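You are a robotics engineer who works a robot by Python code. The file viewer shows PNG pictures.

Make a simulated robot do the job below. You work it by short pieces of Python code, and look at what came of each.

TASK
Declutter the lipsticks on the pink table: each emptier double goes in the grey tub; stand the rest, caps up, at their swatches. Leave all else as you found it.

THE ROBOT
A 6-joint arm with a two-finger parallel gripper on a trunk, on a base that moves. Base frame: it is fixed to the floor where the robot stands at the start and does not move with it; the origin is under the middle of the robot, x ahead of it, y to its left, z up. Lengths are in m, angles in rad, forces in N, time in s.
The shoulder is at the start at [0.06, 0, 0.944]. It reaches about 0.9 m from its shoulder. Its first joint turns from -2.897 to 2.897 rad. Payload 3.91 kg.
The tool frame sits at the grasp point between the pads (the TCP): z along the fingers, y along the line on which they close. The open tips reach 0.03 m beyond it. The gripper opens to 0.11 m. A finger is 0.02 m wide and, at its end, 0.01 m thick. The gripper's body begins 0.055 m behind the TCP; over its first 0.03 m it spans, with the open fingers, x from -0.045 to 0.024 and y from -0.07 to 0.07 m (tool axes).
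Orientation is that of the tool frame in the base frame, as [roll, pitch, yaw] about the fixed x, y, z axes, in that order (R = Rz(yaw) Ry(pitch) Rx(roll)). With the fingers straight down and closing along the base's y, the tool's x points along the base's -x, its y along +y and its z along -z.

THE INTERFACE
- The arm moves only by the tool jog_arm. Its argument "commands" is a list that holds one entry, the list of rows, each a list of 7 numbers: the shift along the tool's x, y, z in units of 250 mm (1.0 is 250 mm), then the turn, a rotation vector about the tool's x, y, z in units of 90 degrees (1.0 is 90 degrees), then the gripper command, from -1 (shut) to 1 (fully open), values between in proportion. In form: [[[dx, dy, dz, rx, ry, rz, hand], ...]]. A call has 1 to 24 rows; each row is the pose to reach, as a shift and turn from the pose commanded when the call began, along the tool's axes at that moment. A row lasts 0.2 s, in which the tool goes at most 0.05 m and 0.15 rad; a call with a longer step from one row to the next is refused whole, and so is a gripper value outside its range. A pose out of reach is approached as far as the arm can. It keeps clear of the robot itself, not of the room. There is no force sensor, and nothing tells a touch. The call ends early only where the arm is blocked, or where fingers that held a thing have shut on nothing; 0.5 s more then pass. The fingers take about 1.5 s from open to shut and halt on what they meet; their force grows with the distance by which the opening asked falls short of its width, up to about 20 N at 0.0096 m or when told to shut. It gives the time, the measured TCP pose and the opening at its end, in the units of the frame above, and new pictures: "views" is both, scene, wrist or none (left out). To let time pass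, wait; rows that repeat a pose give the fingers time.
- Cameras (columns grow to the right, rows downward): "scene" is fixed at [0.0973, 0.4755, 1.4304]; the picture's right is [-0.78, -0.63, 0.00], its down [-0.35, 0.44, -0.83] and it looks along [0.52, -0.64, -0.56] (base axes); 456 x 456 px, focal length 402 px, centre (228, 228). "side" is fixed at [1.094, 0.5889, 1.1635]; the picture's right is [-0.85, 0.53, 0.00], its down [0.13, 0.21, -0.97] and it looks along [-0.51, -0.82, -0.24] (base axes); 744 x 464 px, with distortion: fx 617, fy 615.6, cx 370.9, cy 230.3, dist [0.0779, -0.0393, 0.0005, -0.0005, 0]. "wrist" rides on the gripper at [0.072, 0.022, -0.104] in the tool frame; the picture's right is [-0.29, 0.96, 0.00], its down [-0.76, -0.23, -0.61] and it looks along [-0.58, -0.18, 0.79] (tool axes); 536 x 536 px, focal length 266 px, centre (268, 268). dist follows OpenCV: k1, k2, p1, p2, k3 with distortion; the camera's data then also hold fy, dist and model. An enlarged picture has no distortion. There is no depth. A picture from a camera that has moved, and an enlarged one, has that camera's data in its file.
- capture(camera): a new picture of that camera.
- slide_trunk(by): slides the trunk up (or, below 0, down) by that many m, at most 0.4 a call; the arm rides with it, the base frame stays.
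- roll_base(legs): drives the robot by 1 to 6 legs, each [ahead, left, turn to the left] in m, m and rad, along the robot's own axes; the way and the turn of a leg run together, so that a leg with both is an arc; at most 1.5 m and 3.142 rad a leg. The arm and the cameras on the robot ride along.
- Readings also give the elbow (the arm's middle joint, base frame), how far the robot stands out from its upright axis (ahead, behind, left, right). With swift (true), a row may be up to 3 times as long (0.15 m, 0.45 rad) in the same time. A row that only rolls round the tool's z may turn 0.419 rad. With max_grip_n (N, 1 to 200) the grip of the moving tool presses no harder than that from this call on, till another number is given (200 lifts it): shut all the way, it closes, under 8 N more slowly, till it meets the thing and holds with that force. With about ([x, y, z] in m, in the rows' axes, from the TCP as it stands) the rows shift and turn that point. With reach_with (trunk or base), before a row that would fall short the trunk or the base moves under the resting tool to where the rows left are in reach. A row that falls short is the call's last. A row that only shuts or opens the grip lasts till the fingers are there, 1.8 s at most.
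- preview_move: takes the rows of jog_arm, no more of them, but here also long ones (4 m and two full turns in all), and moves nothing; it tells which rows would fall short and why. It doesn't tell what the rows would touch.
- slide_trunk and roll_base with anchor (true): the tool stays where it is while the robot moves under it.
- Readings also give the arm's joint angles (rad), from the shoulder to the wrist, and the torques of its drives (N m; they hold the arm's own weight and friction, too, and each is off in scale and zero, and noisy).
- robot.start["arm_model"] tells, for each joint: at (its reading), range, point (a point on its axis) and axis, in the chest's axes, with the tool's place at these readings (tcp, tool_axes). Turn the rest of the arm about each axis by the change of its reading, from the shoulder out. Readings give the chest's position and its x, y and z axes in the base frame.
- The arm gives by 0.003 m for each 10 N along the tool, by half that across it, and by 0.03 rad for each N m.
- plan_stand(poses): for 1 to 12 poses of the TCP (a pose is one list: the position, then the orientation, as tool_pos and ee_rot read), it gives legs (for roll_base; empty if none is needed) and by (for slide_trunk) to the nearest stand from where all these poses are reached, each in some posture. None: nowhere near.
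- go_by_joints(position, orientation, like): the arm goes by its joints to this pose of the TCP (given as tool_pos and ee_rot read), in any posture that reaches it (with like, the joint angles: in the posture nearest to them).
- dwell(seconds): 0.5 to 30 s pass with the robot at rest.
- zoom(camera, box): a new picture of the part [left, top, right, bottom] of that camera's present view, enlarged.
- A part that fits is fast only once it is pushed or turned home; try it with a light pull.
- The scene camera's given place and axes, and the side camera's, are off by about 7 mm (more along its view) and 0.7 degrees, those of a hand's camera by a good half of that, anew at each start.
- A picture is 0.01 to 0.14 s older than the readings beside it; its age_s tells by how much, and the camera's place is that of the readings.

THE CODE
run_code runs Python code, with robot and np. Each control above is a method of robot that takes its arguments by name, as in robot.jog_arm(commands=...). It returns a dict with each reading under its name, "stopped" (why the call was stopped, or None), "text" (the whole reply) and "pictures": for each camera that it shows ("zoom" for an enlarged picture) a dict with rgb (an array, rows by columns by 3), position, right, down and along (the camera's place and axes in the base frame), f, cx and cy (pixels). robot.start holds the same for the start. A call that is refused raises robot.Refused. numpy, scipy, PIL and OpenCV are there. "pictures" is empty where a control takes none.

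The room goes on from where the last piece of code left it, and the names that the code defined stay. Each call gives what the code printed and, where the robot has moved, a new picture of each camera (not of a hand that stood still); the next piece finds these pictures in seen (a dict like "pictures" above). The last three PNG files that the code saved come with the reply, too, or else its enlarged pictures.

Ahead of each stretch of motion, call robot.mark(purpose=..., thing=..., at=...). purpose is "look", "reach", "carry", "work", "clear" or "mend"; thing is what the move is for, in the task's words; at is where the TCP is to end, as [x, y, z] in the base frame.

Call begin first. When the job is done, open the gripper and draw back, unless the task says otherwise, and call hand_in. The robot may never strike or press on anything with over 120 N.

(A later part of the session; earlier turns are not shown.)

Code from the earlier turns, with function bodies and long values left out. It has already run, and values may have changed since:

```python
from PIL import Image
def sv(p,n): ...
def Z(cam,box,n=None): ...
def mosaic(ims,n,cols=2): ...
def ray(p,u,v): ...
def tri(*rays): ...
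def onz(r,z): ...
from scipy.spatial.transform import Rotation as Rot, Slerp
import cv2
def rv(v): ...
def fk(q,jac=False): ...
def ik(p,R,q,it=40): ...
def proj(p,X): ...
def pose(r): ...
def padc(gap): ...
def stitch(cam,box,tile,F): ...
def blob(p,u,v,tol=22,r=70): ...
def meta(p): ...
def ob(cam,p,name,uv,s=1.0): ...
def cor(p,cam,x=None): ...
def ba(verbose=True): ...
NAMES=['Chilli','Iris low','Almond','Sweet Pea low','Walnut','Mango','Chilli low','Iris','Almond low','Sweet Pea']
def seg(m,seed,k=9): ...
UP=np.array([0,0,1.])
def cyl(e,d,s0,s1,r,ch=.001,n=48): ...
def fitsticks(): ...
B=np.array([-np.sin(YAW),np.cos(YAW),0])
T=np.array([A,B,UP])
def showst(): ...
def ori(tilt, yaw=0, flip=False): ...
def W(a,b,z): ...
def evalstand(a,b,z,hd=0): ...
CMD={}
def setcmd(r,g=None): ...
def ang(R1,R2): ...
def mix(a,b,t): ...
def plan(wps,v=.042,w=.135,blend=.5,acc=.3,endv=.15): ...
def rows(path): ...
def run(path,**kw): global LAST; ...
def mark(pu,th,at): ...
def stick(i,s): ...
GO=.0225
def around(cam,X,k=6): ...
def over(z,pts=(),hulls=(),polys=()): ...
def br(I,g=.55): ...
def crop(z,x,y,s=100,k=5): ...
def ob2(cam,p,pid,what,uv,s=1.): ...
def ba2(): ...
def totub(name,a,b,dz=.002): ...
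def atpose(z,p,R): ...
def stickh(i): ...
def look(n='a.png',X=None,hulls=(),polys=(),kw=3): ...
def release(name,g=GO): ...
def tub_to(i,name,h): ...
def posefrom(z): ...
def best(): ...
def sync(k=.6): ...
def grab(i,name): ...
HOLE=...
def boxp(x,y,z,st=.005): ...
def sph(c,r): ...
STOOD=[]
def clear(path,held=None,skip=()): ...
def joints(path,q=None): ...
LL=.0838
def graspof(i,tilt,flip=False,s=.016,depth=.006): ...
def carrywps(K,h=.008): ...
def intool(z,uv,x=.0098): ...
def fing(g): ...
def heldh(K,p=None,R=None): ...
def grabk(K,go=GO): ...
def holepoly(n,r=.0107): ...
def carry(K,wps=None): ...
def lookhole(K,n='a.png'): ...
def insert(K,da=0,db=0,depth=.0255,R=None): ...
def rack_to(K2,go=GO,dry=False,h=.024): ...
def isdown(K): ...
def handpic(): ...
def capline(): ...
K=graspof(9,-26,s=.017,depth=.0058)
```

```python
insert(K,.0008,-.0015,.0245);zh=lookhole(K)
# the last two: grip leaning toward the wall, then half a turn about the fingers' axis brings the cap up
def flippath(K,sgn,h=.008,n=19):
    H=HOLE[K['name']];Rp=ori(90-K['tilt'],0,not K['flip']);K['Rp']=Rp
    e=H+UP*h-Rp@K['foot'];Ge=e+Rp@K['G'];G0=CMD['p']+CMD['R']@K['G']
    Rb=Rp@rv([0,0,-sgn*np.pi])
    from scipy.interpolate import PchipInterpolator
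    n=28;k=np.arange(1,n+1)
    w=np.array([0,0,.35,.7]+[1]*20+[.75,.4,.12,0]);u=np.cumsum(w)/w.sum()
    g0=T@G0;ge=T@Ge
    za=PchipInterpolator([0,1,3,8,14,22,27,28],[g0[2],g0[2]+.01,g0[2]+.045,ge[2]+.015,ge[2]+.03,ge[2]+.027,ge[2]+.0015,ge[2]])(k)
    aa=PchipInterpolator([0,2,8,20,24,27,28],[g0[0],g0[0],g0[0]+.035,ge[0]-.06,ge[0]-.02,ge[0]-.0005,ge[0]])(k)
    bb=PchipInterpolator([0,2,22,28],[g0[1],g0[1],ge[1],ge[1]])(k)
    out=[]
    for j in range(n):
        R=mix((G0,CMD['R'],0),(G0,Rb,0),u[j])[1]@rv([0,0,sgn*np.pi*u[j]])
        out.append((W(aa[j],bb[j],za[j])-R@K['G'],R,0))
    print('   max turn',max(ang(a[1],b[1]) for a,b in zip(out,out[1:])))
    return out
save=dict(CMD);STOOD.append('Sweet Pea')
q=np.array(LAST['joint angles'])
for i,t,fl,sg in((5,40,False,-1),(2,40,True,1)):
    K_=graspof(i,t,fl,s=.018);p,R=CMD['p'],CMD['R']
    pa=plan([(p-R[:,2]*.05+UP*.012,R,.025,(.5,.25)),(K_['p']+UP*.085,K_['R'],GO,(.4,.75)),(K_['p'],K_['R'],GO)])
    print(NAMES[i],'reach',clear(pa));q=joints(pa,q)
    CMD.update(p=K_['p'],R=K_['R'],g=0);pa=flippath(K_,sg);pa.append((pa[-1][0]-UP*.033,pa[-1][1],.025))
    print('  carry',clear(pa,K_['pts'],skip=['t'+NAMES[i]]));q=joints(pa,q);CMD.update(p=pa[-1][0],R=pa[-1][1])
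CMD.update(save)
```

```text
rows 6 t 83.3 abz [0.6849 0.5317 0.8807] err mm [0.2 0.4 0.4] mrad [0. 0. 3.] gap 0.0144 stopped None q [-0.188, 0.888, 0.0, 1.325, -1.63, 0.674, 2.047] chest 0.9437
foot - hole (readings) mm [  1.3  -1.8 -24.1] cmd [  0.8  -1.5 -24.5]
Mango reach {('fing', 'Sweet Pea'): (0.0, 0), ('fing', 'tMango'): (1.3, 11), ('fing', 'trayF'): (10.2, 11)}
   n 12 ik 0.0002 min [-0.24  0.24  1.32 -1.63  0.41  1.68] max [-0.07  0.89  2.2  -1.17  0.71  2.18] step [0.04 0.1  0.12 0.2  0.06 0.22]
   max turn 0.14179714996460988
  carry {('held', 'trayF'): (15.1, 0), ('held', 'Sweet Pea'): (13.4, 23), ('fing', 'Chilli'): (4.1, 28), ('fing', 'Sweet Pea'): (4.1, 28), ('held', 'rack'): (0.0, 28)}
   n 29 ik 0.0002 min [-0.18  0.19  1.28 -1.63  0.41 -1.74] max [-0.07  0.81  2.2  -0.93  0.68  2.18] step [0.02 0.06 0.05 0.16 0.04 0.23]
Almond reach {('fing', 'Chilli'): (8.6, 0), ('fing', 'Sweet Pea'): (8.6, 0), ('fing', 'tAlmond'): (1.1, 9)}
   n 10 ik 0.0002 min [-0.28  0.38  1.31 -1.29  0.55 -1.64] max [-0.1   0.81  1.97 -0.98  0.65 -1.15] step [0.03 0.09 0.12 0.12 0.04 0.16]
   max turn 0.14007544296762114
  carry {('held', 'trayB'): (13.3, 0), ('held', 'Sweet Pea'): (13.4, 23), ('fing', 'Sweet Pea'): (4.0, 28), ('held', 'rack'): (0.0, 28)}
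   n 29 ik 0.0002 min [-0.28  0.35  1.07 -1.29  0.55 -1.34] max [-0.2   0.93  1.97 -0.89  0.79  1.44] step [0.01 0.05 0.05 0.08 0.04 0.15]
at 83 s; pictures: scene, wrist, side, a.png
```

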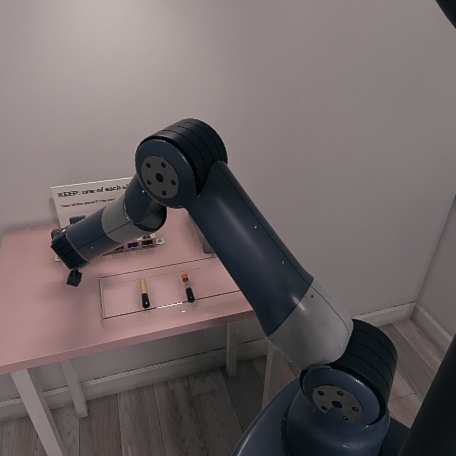

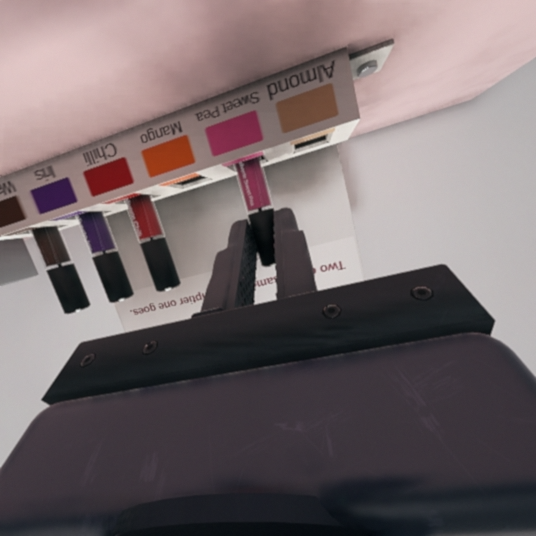

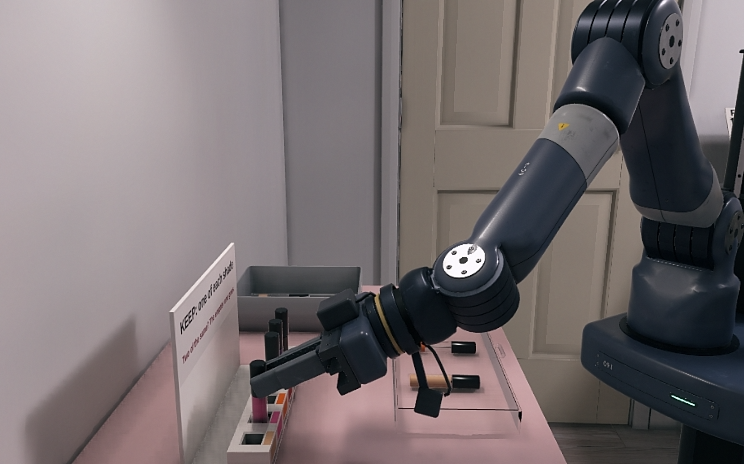

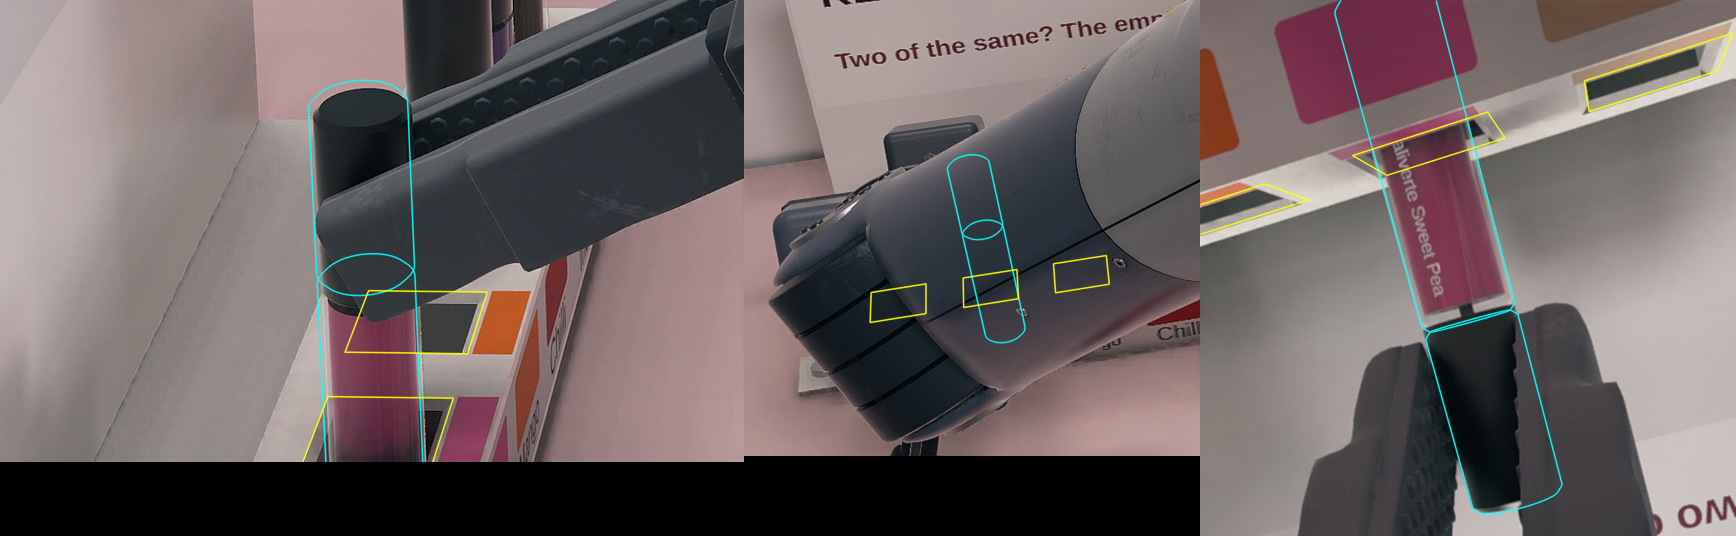

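```python
from scipy.interpolate import PchipInterpolator as PC
def flippath(K,sgn,h=.009):
    H=HOLE[K['name']];Rp=ori(90-K['tilt'],0,not K['flip']);K['Rp']=Rp
    e=H+UP*h-Rp@K['foot'];Ge=e+Rp@K['G'];G0=CMD['p']+CMD['R']@K['G']
    Rb=Rp@rv([0,0,-sgn*np.pi]);n=24;k=np.arange(1,n+1)
    w=np.array([.45,.9]+[1]*19+[.65,.27,.06]);u=np.cumsum(w)/w.sum()
    g0=T@G0;ge=T@Ge
    za=PC([0,1,3,8,13,18,23,24],[g0[2],g0[2]+.012,g0[2]+.05,ge[2]+.012,ge[2]+.028,ge[2]+.024,ge[2]+.001,ge[2]])(k)
    aa=PC([0,1,7,17,20,23,24],[g0[0],g0[0],g0[0]+.035,ge[0]-.068,ge[0]-.028,ge[0]-.001,ge[0]])(k)
    bb=PC([0,1,20,24],[g0[1],g0[1],ge[1],ge[1]])(k)
    out=[]
    for j in range(n):
        R=mix((G0,CMD['R'],0),(G0,Rb,0),u[j])[1]@rv([0,0,sgn*np.pi*u[j]])
        out.append((W(aa[j],bb[j],za[j])-R@K['G'],R,0))
    print('   max turn',max(ang(a[1],b[1]) for a,b in zip(out,out[1:])),'lowest',[round(float((p+K['pts']@R.T)[:,2].min()),3) for p,R,g in out])
    return out
release('Sweet Pea lipstick',.025)
save=dict(CMD);q=np.array(LAST['joint angles'])
for i,t,fl,sg in((2,40,False,-1),(5,35,True,1)):
    K_=graspof(i,t,fl,s=.017);p,R=CMD['p'],CMD['R']
    pa=plan([(p-R[:,2]*.05+UP*.012,R,.025,(.5,.25)),(K_['p']+UP*.085,K_['R'],GO,(.4,.75)),(K_['p'],K_['R'],GO)],v=.02)
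    print(NAMES[i],'reach',clear(pa));q=joints(pa,q)
    CMD.update(p=K_['p'],R=K_['R'],g=0);pa=flippath(K_,sg)
    print('  carry',clear(pa,K_['pts'],skip=['t'+NAMES[i]]));q=joints(pa,q);CMD.update(p=pa[-1][0]-UP*.033,R=pa[-1][1],g=.025)
CMD.update(save)
K=graspof(2,40,False,s=.017);rack_to(K);zz=look()
```

```text
rows 1 t 83.9 abz [0.6851 0.5316 0.8807] err mm [0.4 0.2 0.4] mrad [-1.  2.  1.] gap 0.0244 stopped None q [-0.188, 0.888, 0.0, 1.323, -1.627, 0.674, 2.044] chest 0.9437
Almond reach {('fing', 'Sweet Pea'): (2.0, 0), ('fing', 'tAlmond'): (1.1, 18)}
   n 19 ik 0.0002 min [-0.28  0.38  1.32 -1.63  0.55  1.69] max [-0.19  0.89  1.98 -1.06  0.71  2.05] step [0.02 0.05 0.05 0.07 0.03 0.09]
   max turn 0.14845288309309582 lowest [0.815, 0.834, 0.852, 0.865, 0.877, 0.886, 0.892, 0.895, 0.896, 0.896, 0.895, 0.892, 0.889, 0.884, 0.879, 0.874, 0.87, 0.866, 0.861, 0.854, 0.848, 0.842, 0.839, 0.839]
  carry {('held', 'trayB'): (13.3, 0), ('fing', 'Sweet Pea'): (8.7, 23), ('held', 'rack'): (9.0, 23)}
   n 24 ik 0.0003 min [-0.31  0.38  1.06 -1.29  0.55 -1.79] max [-0.2   0.88  1.98 -0.9   0.8   2.  ] step [0.01 0.04 0.06 0.07 0.03 0.24]
Mango reach {('fing', 'Sweet Pea'): (4.0, 0), ('fing', 'tMango'): (1.2, 23), ('fing', 'trayF'): (11.5, 23)}
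   n 24 ik 0.0002 min [-0.24  0.23  1.06 -1.29  0.36 -1.8 ] max [-0.03  0.91  2.16 -0.84  0.74 -1.33] step [0.02 0.05 0.07 0.12 0.04 0.13]
   max turn 0.14732902616617363 lowest [0.815, 0.834, 0.853, 0.867, 0.879, 0.889, 0.895, 0.898, 0.899, 0.899, 0.898, 0.895, 0.891, 0.886, 0.881, 0.876, 0.871, 0.867, 0.861, 0.854, 0.848, 0.842, 0.839, 0.839]
  carry {('held', 'trayF'): (14.8, 0), ('held', 'Chilli'): (13.1, 20), ('fing', 'Chilli'): (8.7, 23), ('fing', 'Sweet Pea'): (8.7, 23), ('held', 'rack'): (9.0, 23)}
   n 24 ik 0.0001 min [-0.18  0.2   1.33 -1.29  0.36 -1.35] max [-0.03  0.76  2.16 -0.91  0.65  1.62] step [0.02 0.05 0.05 0.11 0.04 0.18]
{('fing', 'Sweet Pea'): (2.0, 0), ('fing', 'tAlmond'): (10.1, 10)}
   n 11 ik 0.0001 min [-0.28  0.37  1.32 -1.63  0.57  1.68] max [-0.19  0.89  1.96 -1.03  0.71  2.05] step [0.03 0.09 0.1  0.12 0.04 0.09]
every row is in reach
rows 11 t 86.5 abz [0.4807 0.4231 0.8589] err mm [2.7 1.7 0.4] mrad [-2.  1.  0.] gap 0.0244 stopped None q [-0.278, 0.447, 0.0, 1.957, -1.162, 0.571, 1.848] chest 0.9437
  off cmd mm [ 2.7  1.3 -0.2]
at 87 s; pictures: scene, wrist, side, a.png
```

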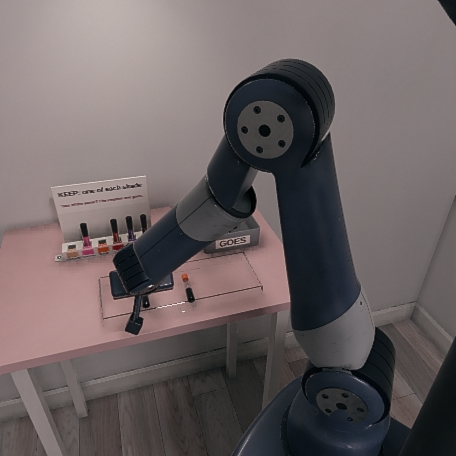

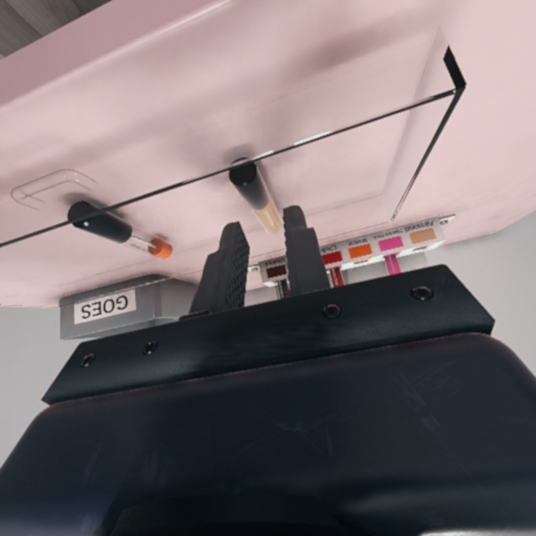

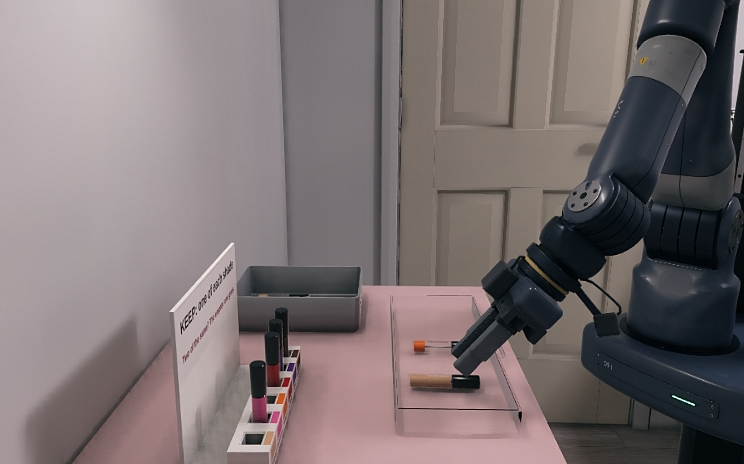

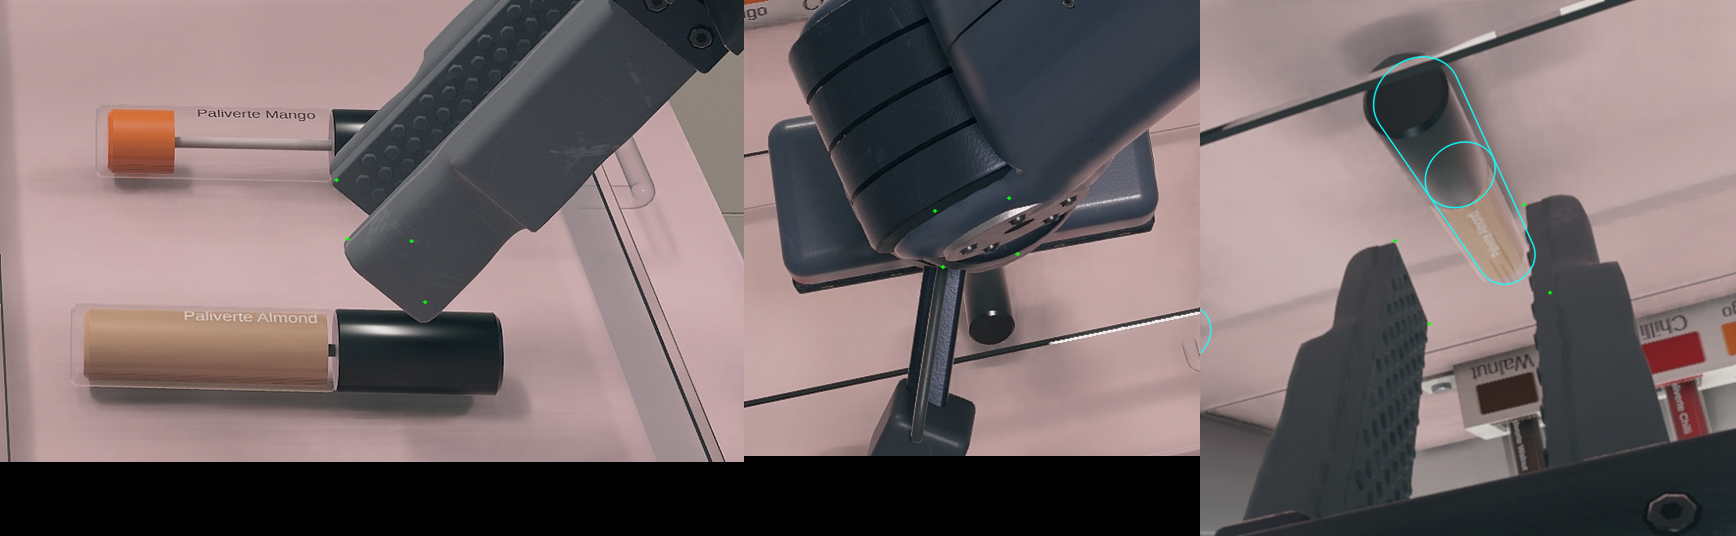

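```python
def carryflip(K,sg):
    pa=flippath(K,sg);print(clear(pa,K['pts']));joints(pa)
    t=robot.preview_move(commands=[rows(pa)])['text'];print(t);assert 'every row is in reach' in t
    mark('carry',K['name']+' lipstick',pa[-1][0]-UP*.034);run(pa)
CMD['p']=CMD['p']+B*.0006
grabk(K);zz=look('b.png',hulls=heldh(K))
carryflip(K,-1);zh=lookhole(K)
```

```text
rows 6 t 88.2 abz [0.4775 0.4224 0.8347] err mm [-0.5  1.1  0.2] mrad [-3.  3.  2.] gap 0.0146 stopped None q [-0.283, 0.504, 0.0, 1.977, -1.279, 0.548, 1.99] chest 0.9437
  off cmd mm [-0.3  0.2  0.5]
foot in hand [-0.046   0.      0.0694] [-0.0458  0.      0.069 ]
   max turn 0.14845288309309582 lowest [0.815, 0.834, 0.853, 0.866, 0.877, 0.886, 0.893, 0.896, 0.896, 0.896, 0.895, 0.893, 0.889, 0.884, 0.879, 0.875, 0.87, 0.866, 0.861, 0.855, 0.848, 0.843, 0.84, 0.839]
{('held', 'trayB'): (13.4, 0), ('fing', 'Sweet Pea'): (8.8, 23), ('held', 'rack'): (9.4, 23)}
   n 24 ik 0.0003 min [-0.31  0.38  1.07 -1.28  0.55 -1.79] max [-0.2   0.88  1.98 -0.9   0.8   1.99] step [0.01 0.04 0.06 0.07 0.03 0.24]
would fall short: row 23, 24 (row 23: joint 6 at its end (1 is at the shoulder); short by 0.002 m and 1.309 rad; another posture of the arm reaches the last pose; with reach_with the robot looks for a place from which the rows are in reach)
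Traceback (most recent call last):
  File "code36", line 7, in <module>
    carryflip(K,-1);zh=lookhole(K)
    ~~~~~~~~~^^^^^^
  File "code36", line 3, in carryflip
    t=robot.preview_move(commands=[rows(pa)])['text'];print(t);assert 'every row is in reach' in t
                                                                      ^^^^^^^^^^^^^^^^^^^^^^^^^^^^
AssertionError
at 88 s; pictures: scene, wrist, side, b.png
```

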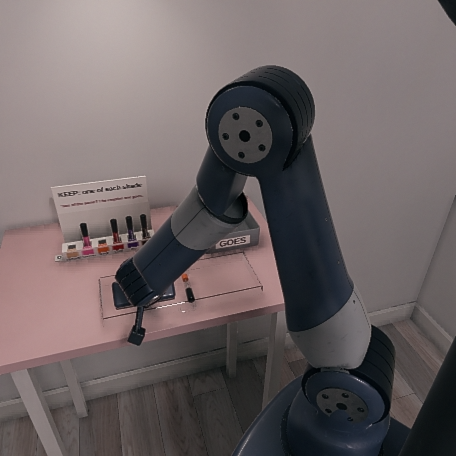

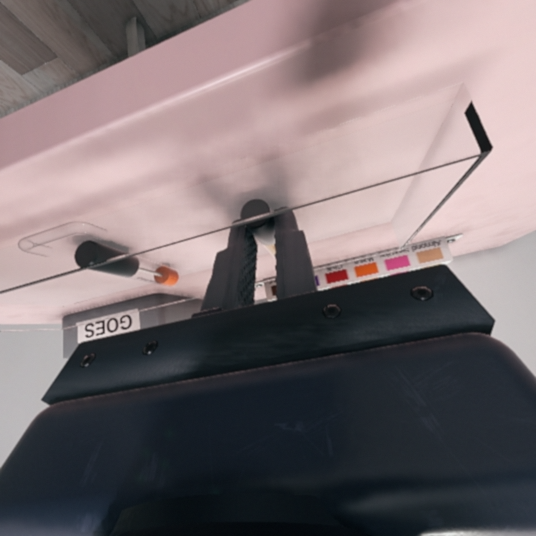

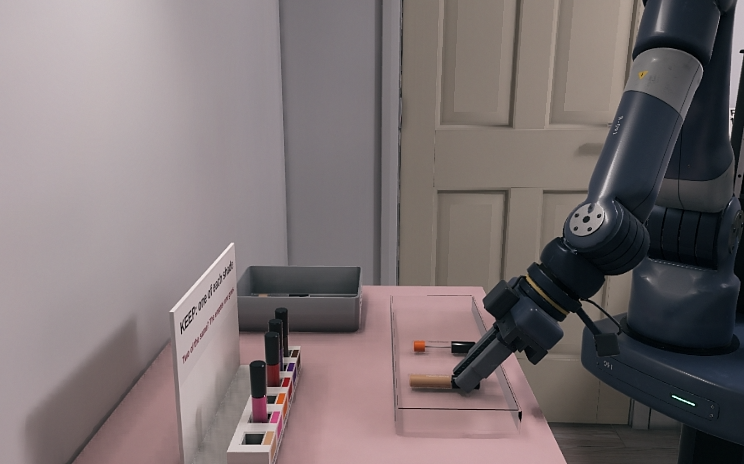

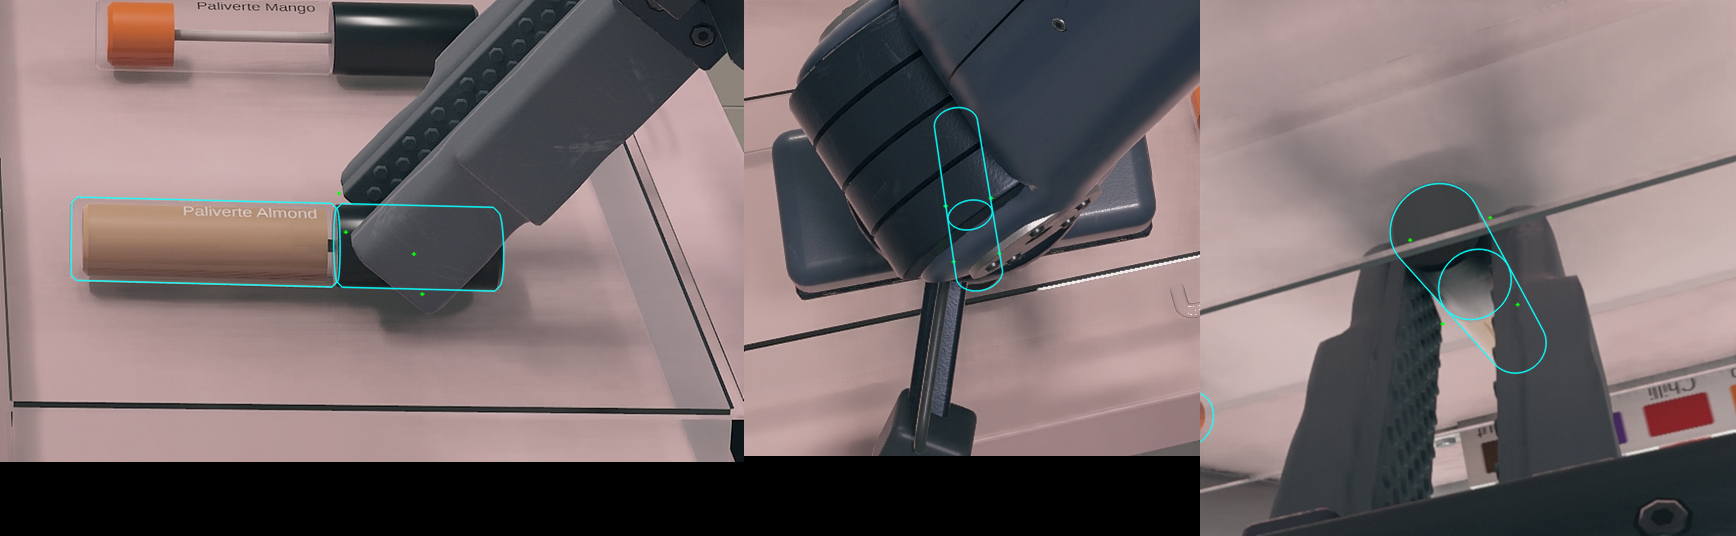

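```python
pa=flippath(K,-1);print(np.array(rows(pa))[-5:])
def rows(path):
    p,R=CMD['p'],CMD['R'];out=[];prev=np.zeros(3)
    for q,Q,g in path:
        v=Rot.from_matrix(R.T@Q).as_rotvec();n=np.linalg.norm(v)
        if n>1:
            v2=v*(1-2*np.pi/n)
            if np.linalg.norm(v2-prev)<np.linalg.norm(v-prev): v=v2
        prev=v;out.append([float(x) for x in np.r_[R.T@(q-p)/.25,v/(np.pi/2),np.clip(2*g/.11-1,-1,1)]])
    return out
rr=np.array(rows(pa));print(rr[-5:],np.linalg.norm(np.diff(rr[:,3:6],axis=0),axis=1).max()*np.pi/2)
print(robot.preview_move(commands=[rows(pa)])['text'])
```

```text
max turn 0.14845288309309582 lowest [0.815, 0.834, 0.853, 0.866, 0.877, 0.886, 0.893, 0.896, 0.896, 0.896, 0.895, 0.893, 0.889, 0.884, 0.879, 0.875, 0.87, 0.866, 0.861, 0.855, 0.848, 0.843, 0.84, 0.839]
[[-0.7997  0.6164  0.1493  0.1418 -0.0377 -1.8206 -1.    ]
 [-0.8174  0.6145  0.1979  0.1583 -0.0299 -1.9138 -1.    ]
 [-0.8343  0.6135  0.241   0.1695 -0.0237 -1.9743 -1.    ]
 [-0.8425  0.6133  0.2643 -0.1731  0.0207  1.9853 -1.    ]
 [-0.8429  0.6132  0.2699 -0.1732  0.0199  1.9796 -1.    ]]
[[-0.7997  0.6164  0.1493  0.1418 -0.0377 -1.8206 -1.    ]
 [-0.8174  0.6145  0.1979  0.1583 -0.0299 -1.9138 -1.    ]
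 [-0.8343  0.6135  0.241   0.1695 -0.0237 -1.9743 -1.    ]
 [-0.8425  0.6133  0.2643  0.1743 -0.0208 -1.9994 -1.    ]
 [-0.8429  0.6132  0.2699  0.1754 -0.0201 -2.005  -1.    ]] 0.14922619448223148
every row is in reach
at 88 s; pictures: scene, wrist, side
```

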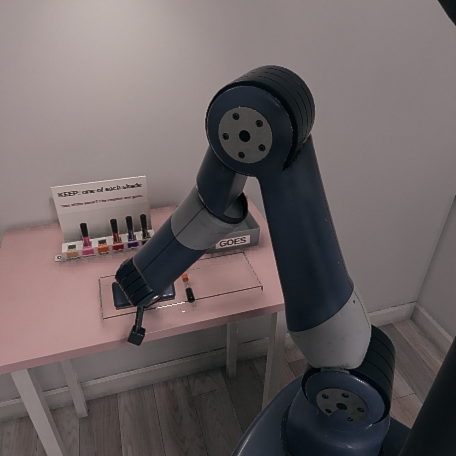

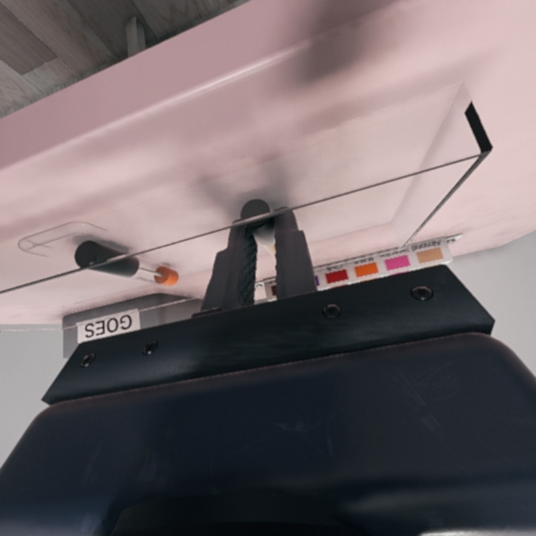

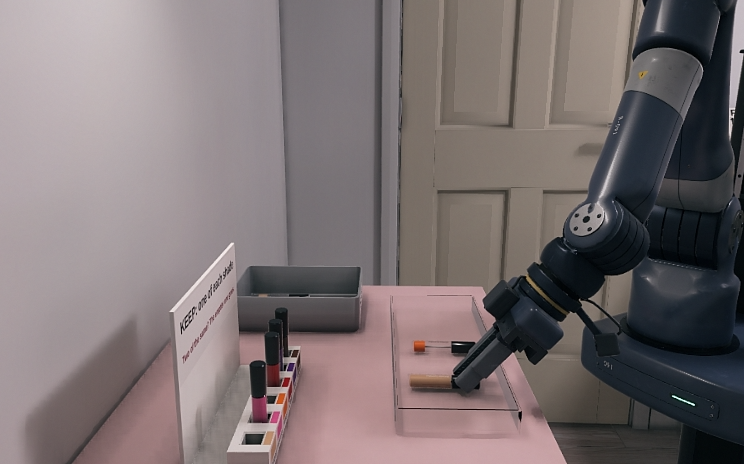

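```python
carryflip(K,-1)
def lookhole(K,n='a.png'):
    p,R=best();H=HOLE[K['name']];print('foot - hole (readings) mm',(T@(p+R@K['foot']-H)*1e3).round(1),'cmd',(T@(CMD['p']+CMD['R']@K['foot']-H)*1e3).round(1))
    zs=[around('side',H+UP*.035,5),around('scene',H+UP*.03),atpose(around('wrist',H+UP*.02,3.5),p,R)]
    ims=[over(z,(),heldh(K,p,R),[holepoly(k) for k in HOLE if abs((HOLE[k]-H)@B)<.05]) for z in zs]
    Image.fromarray(np.hstack([np.pad(br(i,.85),((0,536-i.shape[0]),(0,0),(0,0))) for i in ims])).save(n);return zs
zh=lookhole(K)
Image.fromarray(br(over(zh[1],(),heldh(K,*best()),[holepoly('Almond')]),.8)[170:350,150:330]).resize((900,900),Image.BICUBIC).save('b.png')
```

```text
max turn 0.14845288309309582 lowest [0.815, 0.834, 0.853, 0.866, 0.877, 0.886, 0.893, 0.896, 0.896, 0.896, 0.895, 0.893, 0.889, 0.884, 0.879, 0.875, 0.87, 0.866, 0.861, 0.855, 0.848, 0.843, 0.84, 0.839]
{('held', 'trayB'): (13.4, 0), ('fing', 'Sweet Pea'): (8.8, 23), ('held', 'rack'): (9.4, 23)}
   n 24 ik 0.0003 min [-0.31  0.38  1.07 -1.28  0.55 -1.79] max [-0.2   0.88  1.98 -0.9   0.8   1.99] step [0.01 0.04 0.06 0.07 0.03 0.24]
every row is in reach
rows 24 t 93.5 abz [0.6873 0.5683 0.918 ] err mm [ 0.3 -0.6 -0.4] mrad [-2.  1.  2.] gap 0.0145 stopped None q [-0.199, 0.869, 0.0, 1.072, -0.927, 0.735, -1.799] chest 0.9437
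foot - hole (readings) mm [ 0.  -2.   9.2] cmd [-0. -0.  9.]
at 93 s; pictures: scene, wrist, side, a.png, b.png
```

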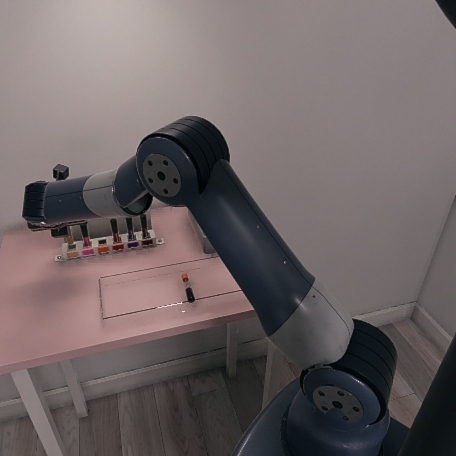

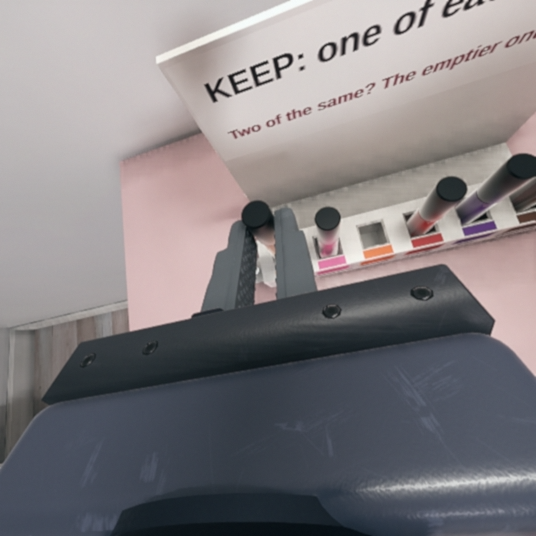

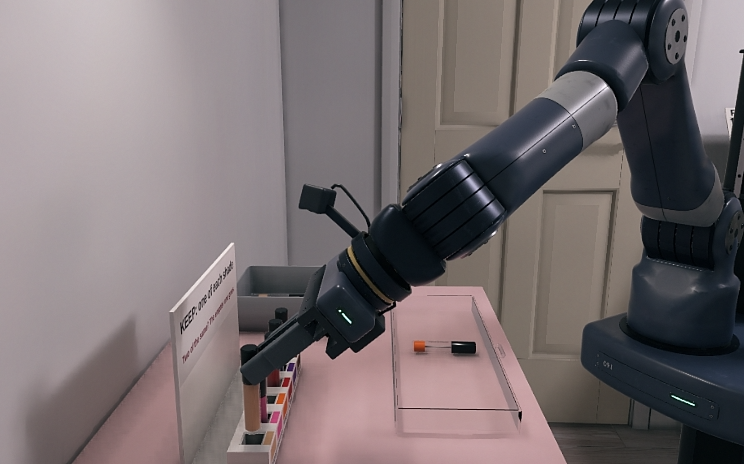

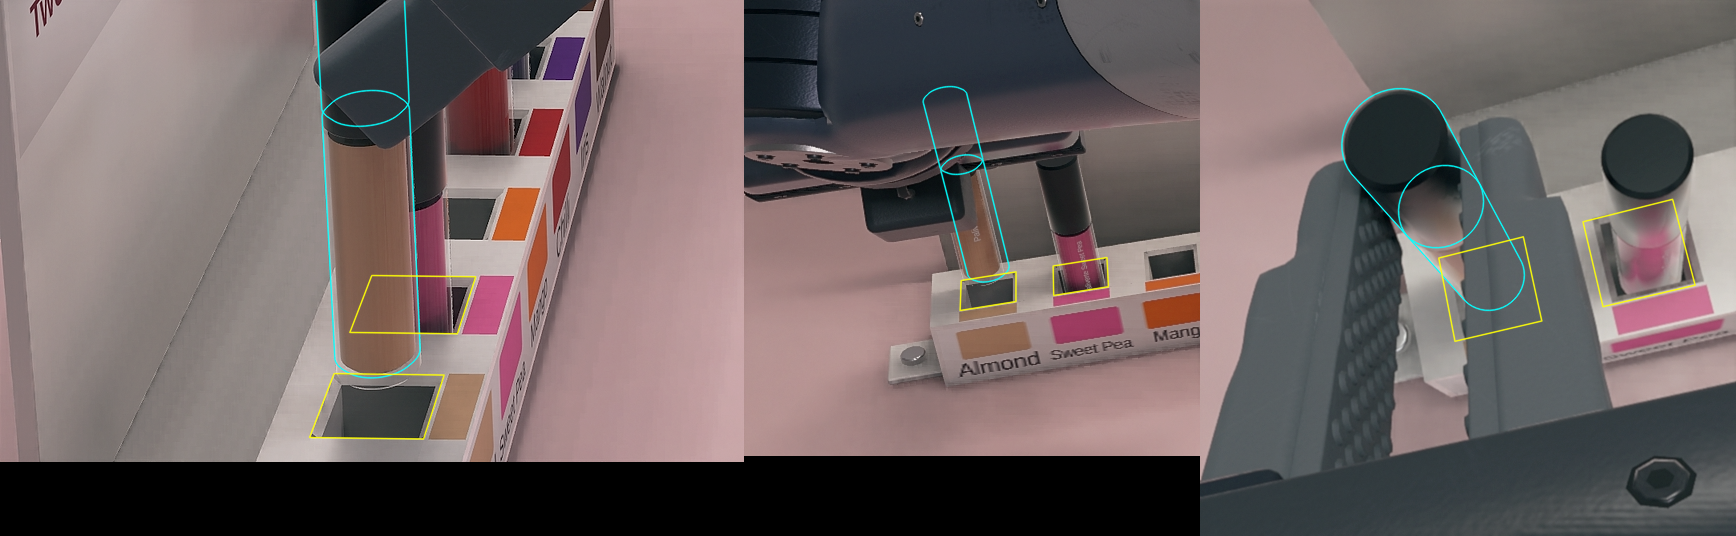

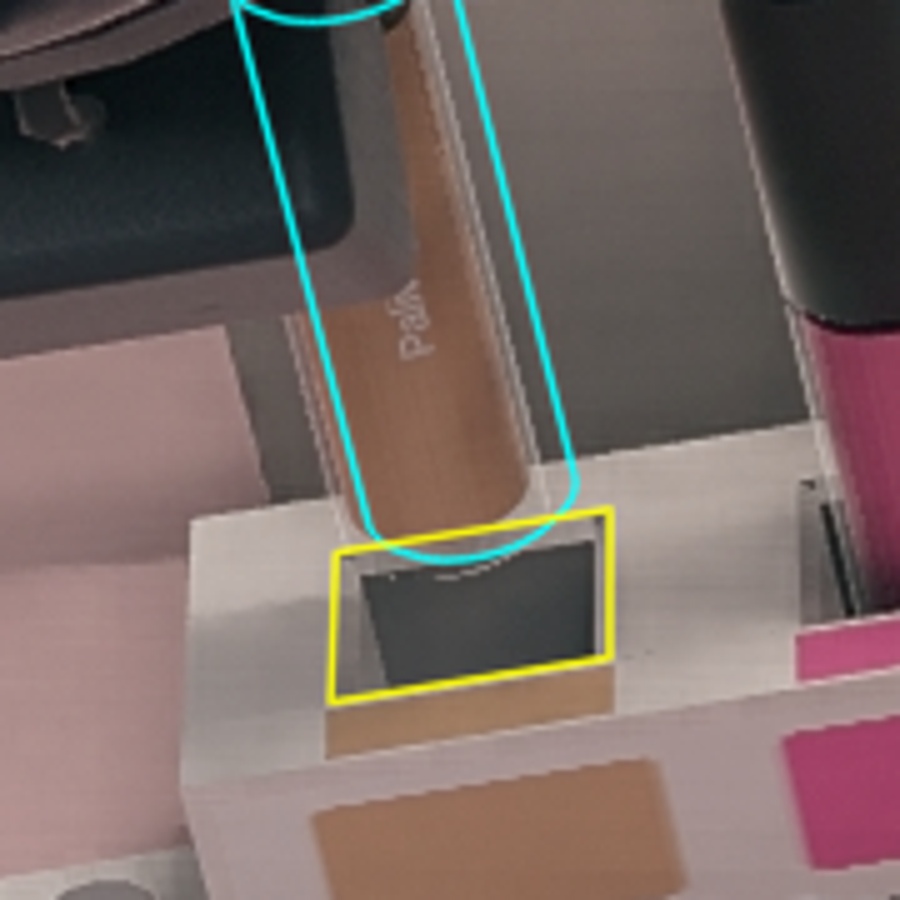

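```python
insert(K,0,-.0003,.0245);zh=lookhole(K)
```

```text
rows 6 t 95.0 abz [0.6858 0.5681 0.8852] err mm [-1.3 -0.5  0.3] mrad [-0.  1.  1.] gap 0.0145 stopped None q [-0.201, 0.913, 0.0, 1.101, -1.0, 0.695, -1.7] chest 0.9437
foot - hole (readings) mm [ -1.2  -2.  -23.9] cmd [ -0.   -0.3 -24.5]
at 95 s; pictures: scene, wrist, side, a.png
```

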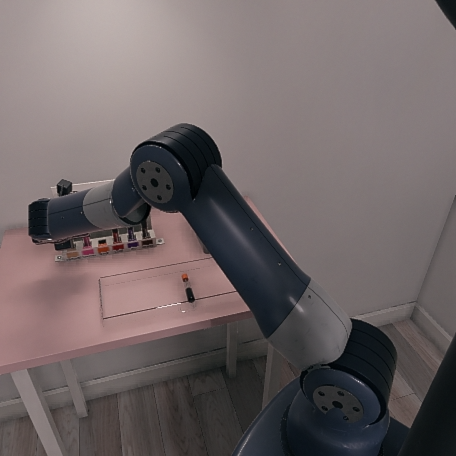

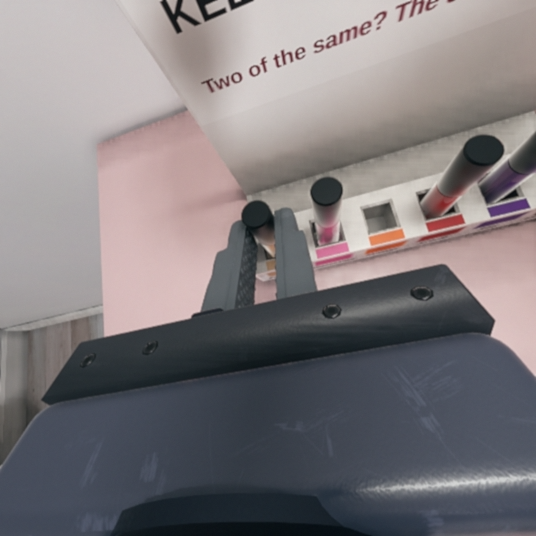

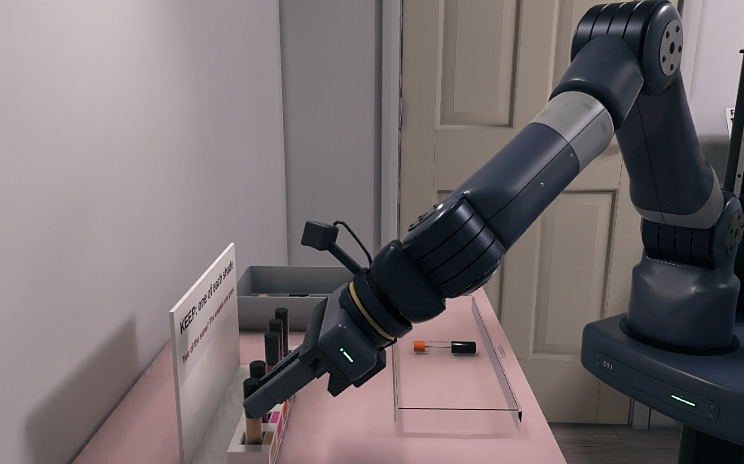

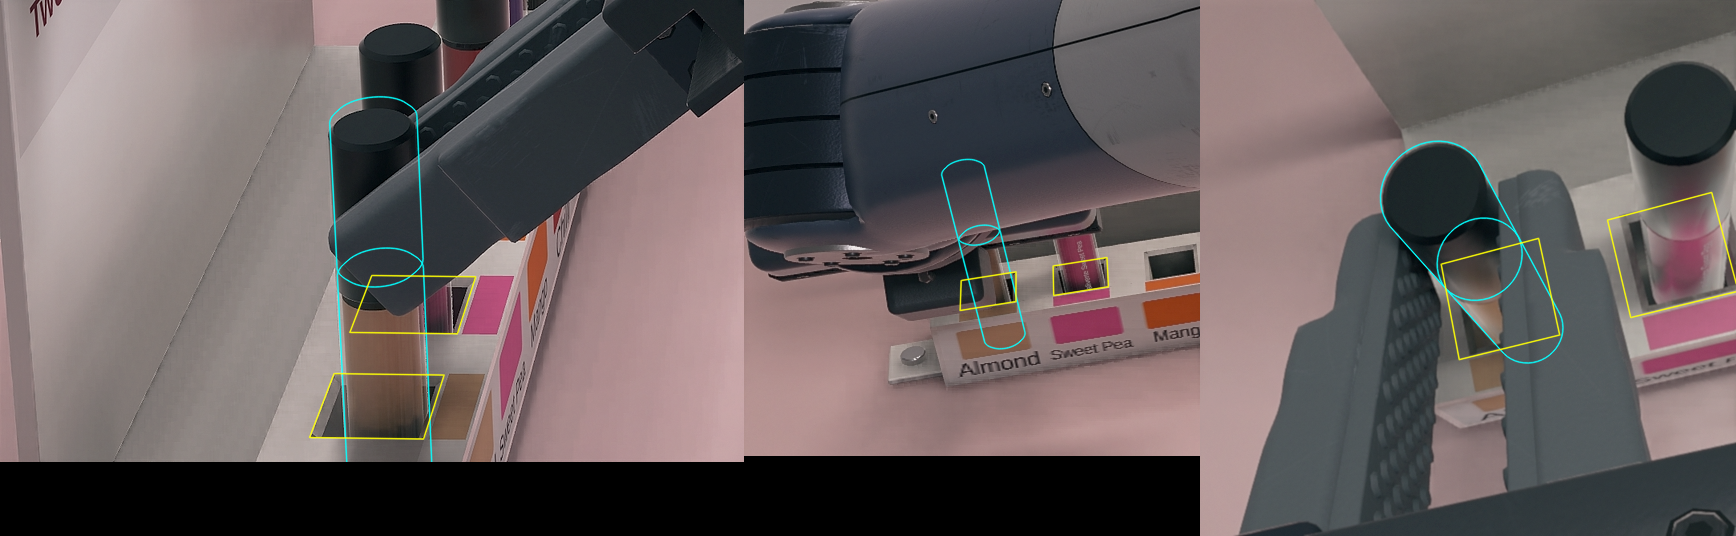

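```python
def rack_to(K2,go=GO,h=.024):
    p,R=CMD['p'],CMD['R']
    pa=plan([(p-R[:,2]*.06+UP*.012,R,CMD['g'],(.45,.2)),(K2['p']+UP*.085,K2['R'],go,(.4,.75)),(K2['p']+UP*h,K2['R'],go)],v=.04,w=.125,endv=.08)
    print(clear(pa));joints(pa);t=robot.preview_move(commands=[rows(pa)])['text'];print(t);assert 'every row is in reach' in t
    mark('reach',K2['name']+' lipstick',K2['p']);run(pa);sync(.3)
release('Almond lipstick',.025);STOOD.append('Almond')
K=graspof(5,35,True,s=.017);rack_to(K,.025);zz=look()
print(clear([(K['p'],K['R'],.025)]))
```

```text
rows 1 t 95.6 abz [0.6852 0.5674 0.8857] err mm [-1.8 -1.1  0.8] mrad [-2.  1.  1.] gap 0.0246 stopped None q [-0.201, 0.913, 0.0, 1.105, -1.002, 0.693, -1.7] chest 0.9437
{('fing', 'Sweet Pea'): (3.7, 0), ('fing', 'Almond'): (3.2, 0), ('fing', 'tMango'): (10.4, 12)}
   n 13 ik 0.0002 min [-0.25  0.21  1.1  -1.07  0.4  -1.82] max [-0.03  0.91  2.14 -0.83  0.74 -1.56] step [0.04 0.1  0.14 0.11 0.06 0.12]
every row is in reach
rows 13 t 98.7 abz [0.4666 0.3253 0.8587] err mm [-3.5 -1.2 -0.7] mrad [ 3. -0.  2.] gap 0.0246 stopped None q [-0.031, 0.281, 0.0, 2.152, -1.073, 0.394, -1.555] chest 0.9437
  off cmd mm [-3.5 -1.8 -0.8]
{('fing', 'trayF'): (11.5, 0), ('fing', 'tMango'): (2.5, 0)}
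at 99 s; pictures: scene, wrist, side, a.png
```

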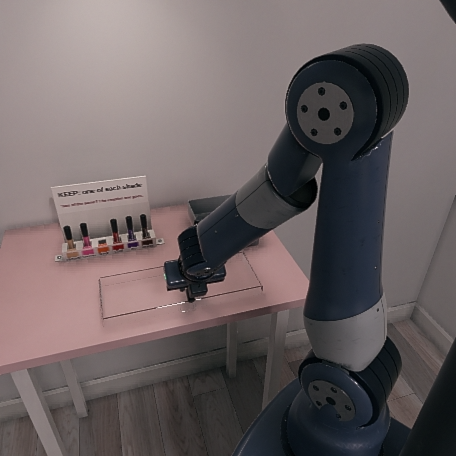

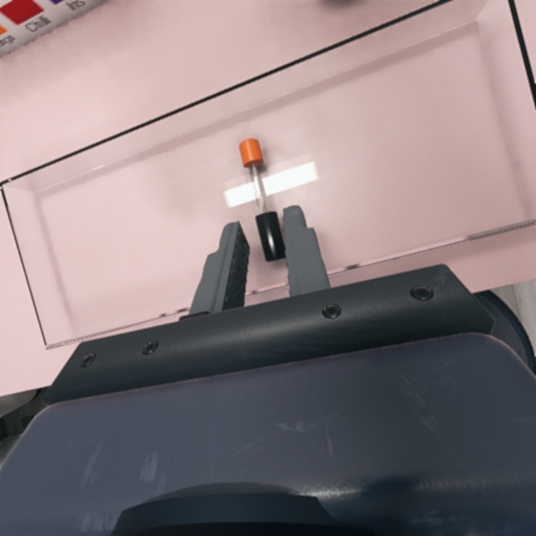

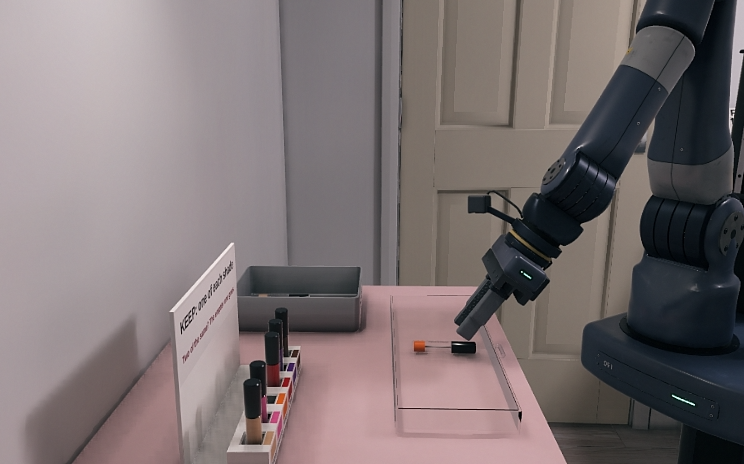

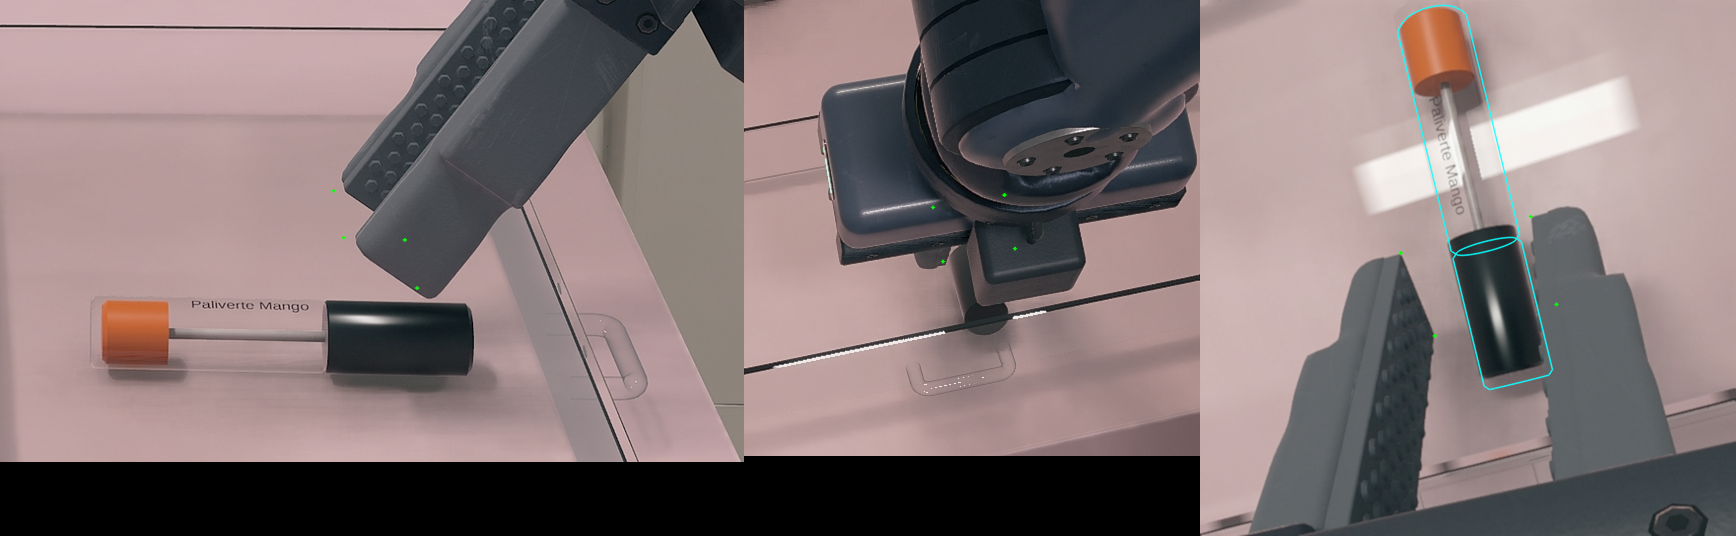

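```python
CMD['p']=CMD['p']+W(-.0006,0,.0006)
grabk(K,.025);zz=look('b.png',hulls=heldh(K))
carryflip(K,1);zh=lookhole(K)
```

```text
rows 6 t 100.3 abz [0.4718 0.3255 0.8361] err mm [ 1.7 -1.   0.7] mrad [ 2. -0.  1.] gap 0.0146 stopped None q [-0.028, 0.365, 0.0, 2.157, -1.29, 0.358, -1.328] chest 0.9437
  off cmd mm [ 1.2 -2.  -0.2]
foot in hand [0.049  0.     0.0638] [0.0499 0.     0.0647]
   max turn 0.14732902616617363 lowest [0.815, 0.834, 0.853, 0.867, 0.878, 0.888, 0.894, 0.897, 0.898, 0.898, 0.896, 0.894, 0.89, 0.885, 0.88, 0.875, 0.87, 0.865, 0.86, 0.853, 0.846, 0.841, 0.838, 0.837]
{('held', 'trayF'): (15.2, 0), ('held', 'Chilli'): (13.0, 20), ('fing', 'Chilli'): (8.6, 23), ('fing', 'Sweet Pea'): (8.6, 23), ('held', 'rack'): (7.8, 23)}
   n 24 ik 0.0001 min [-0.17  0.2   1.33 -1.29  0.36 -1.35] max [-0.03  0.76  2.16 -0.92  0.64  1.62] step [0.02 0.05 0.05 0.11 0.04 0.18]
every row is in reach
rows 24 t 105.5 abz [0.6872 0.4985 0.9161] err mm [0.7 1.7 0.8] mrad [-3. -2.  4.] gap 0.0145 stopped None q [-0.115, 0.764, 0.0, 1.33, -1.239, 0.586, 1.621] chest 0.9437
foot - hole (readings) mm [1.5 1.6 8.7] cmd [-0. -0.  9.]
at 106 s; pictures: scene, wrist, side, b.png, a.png
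```

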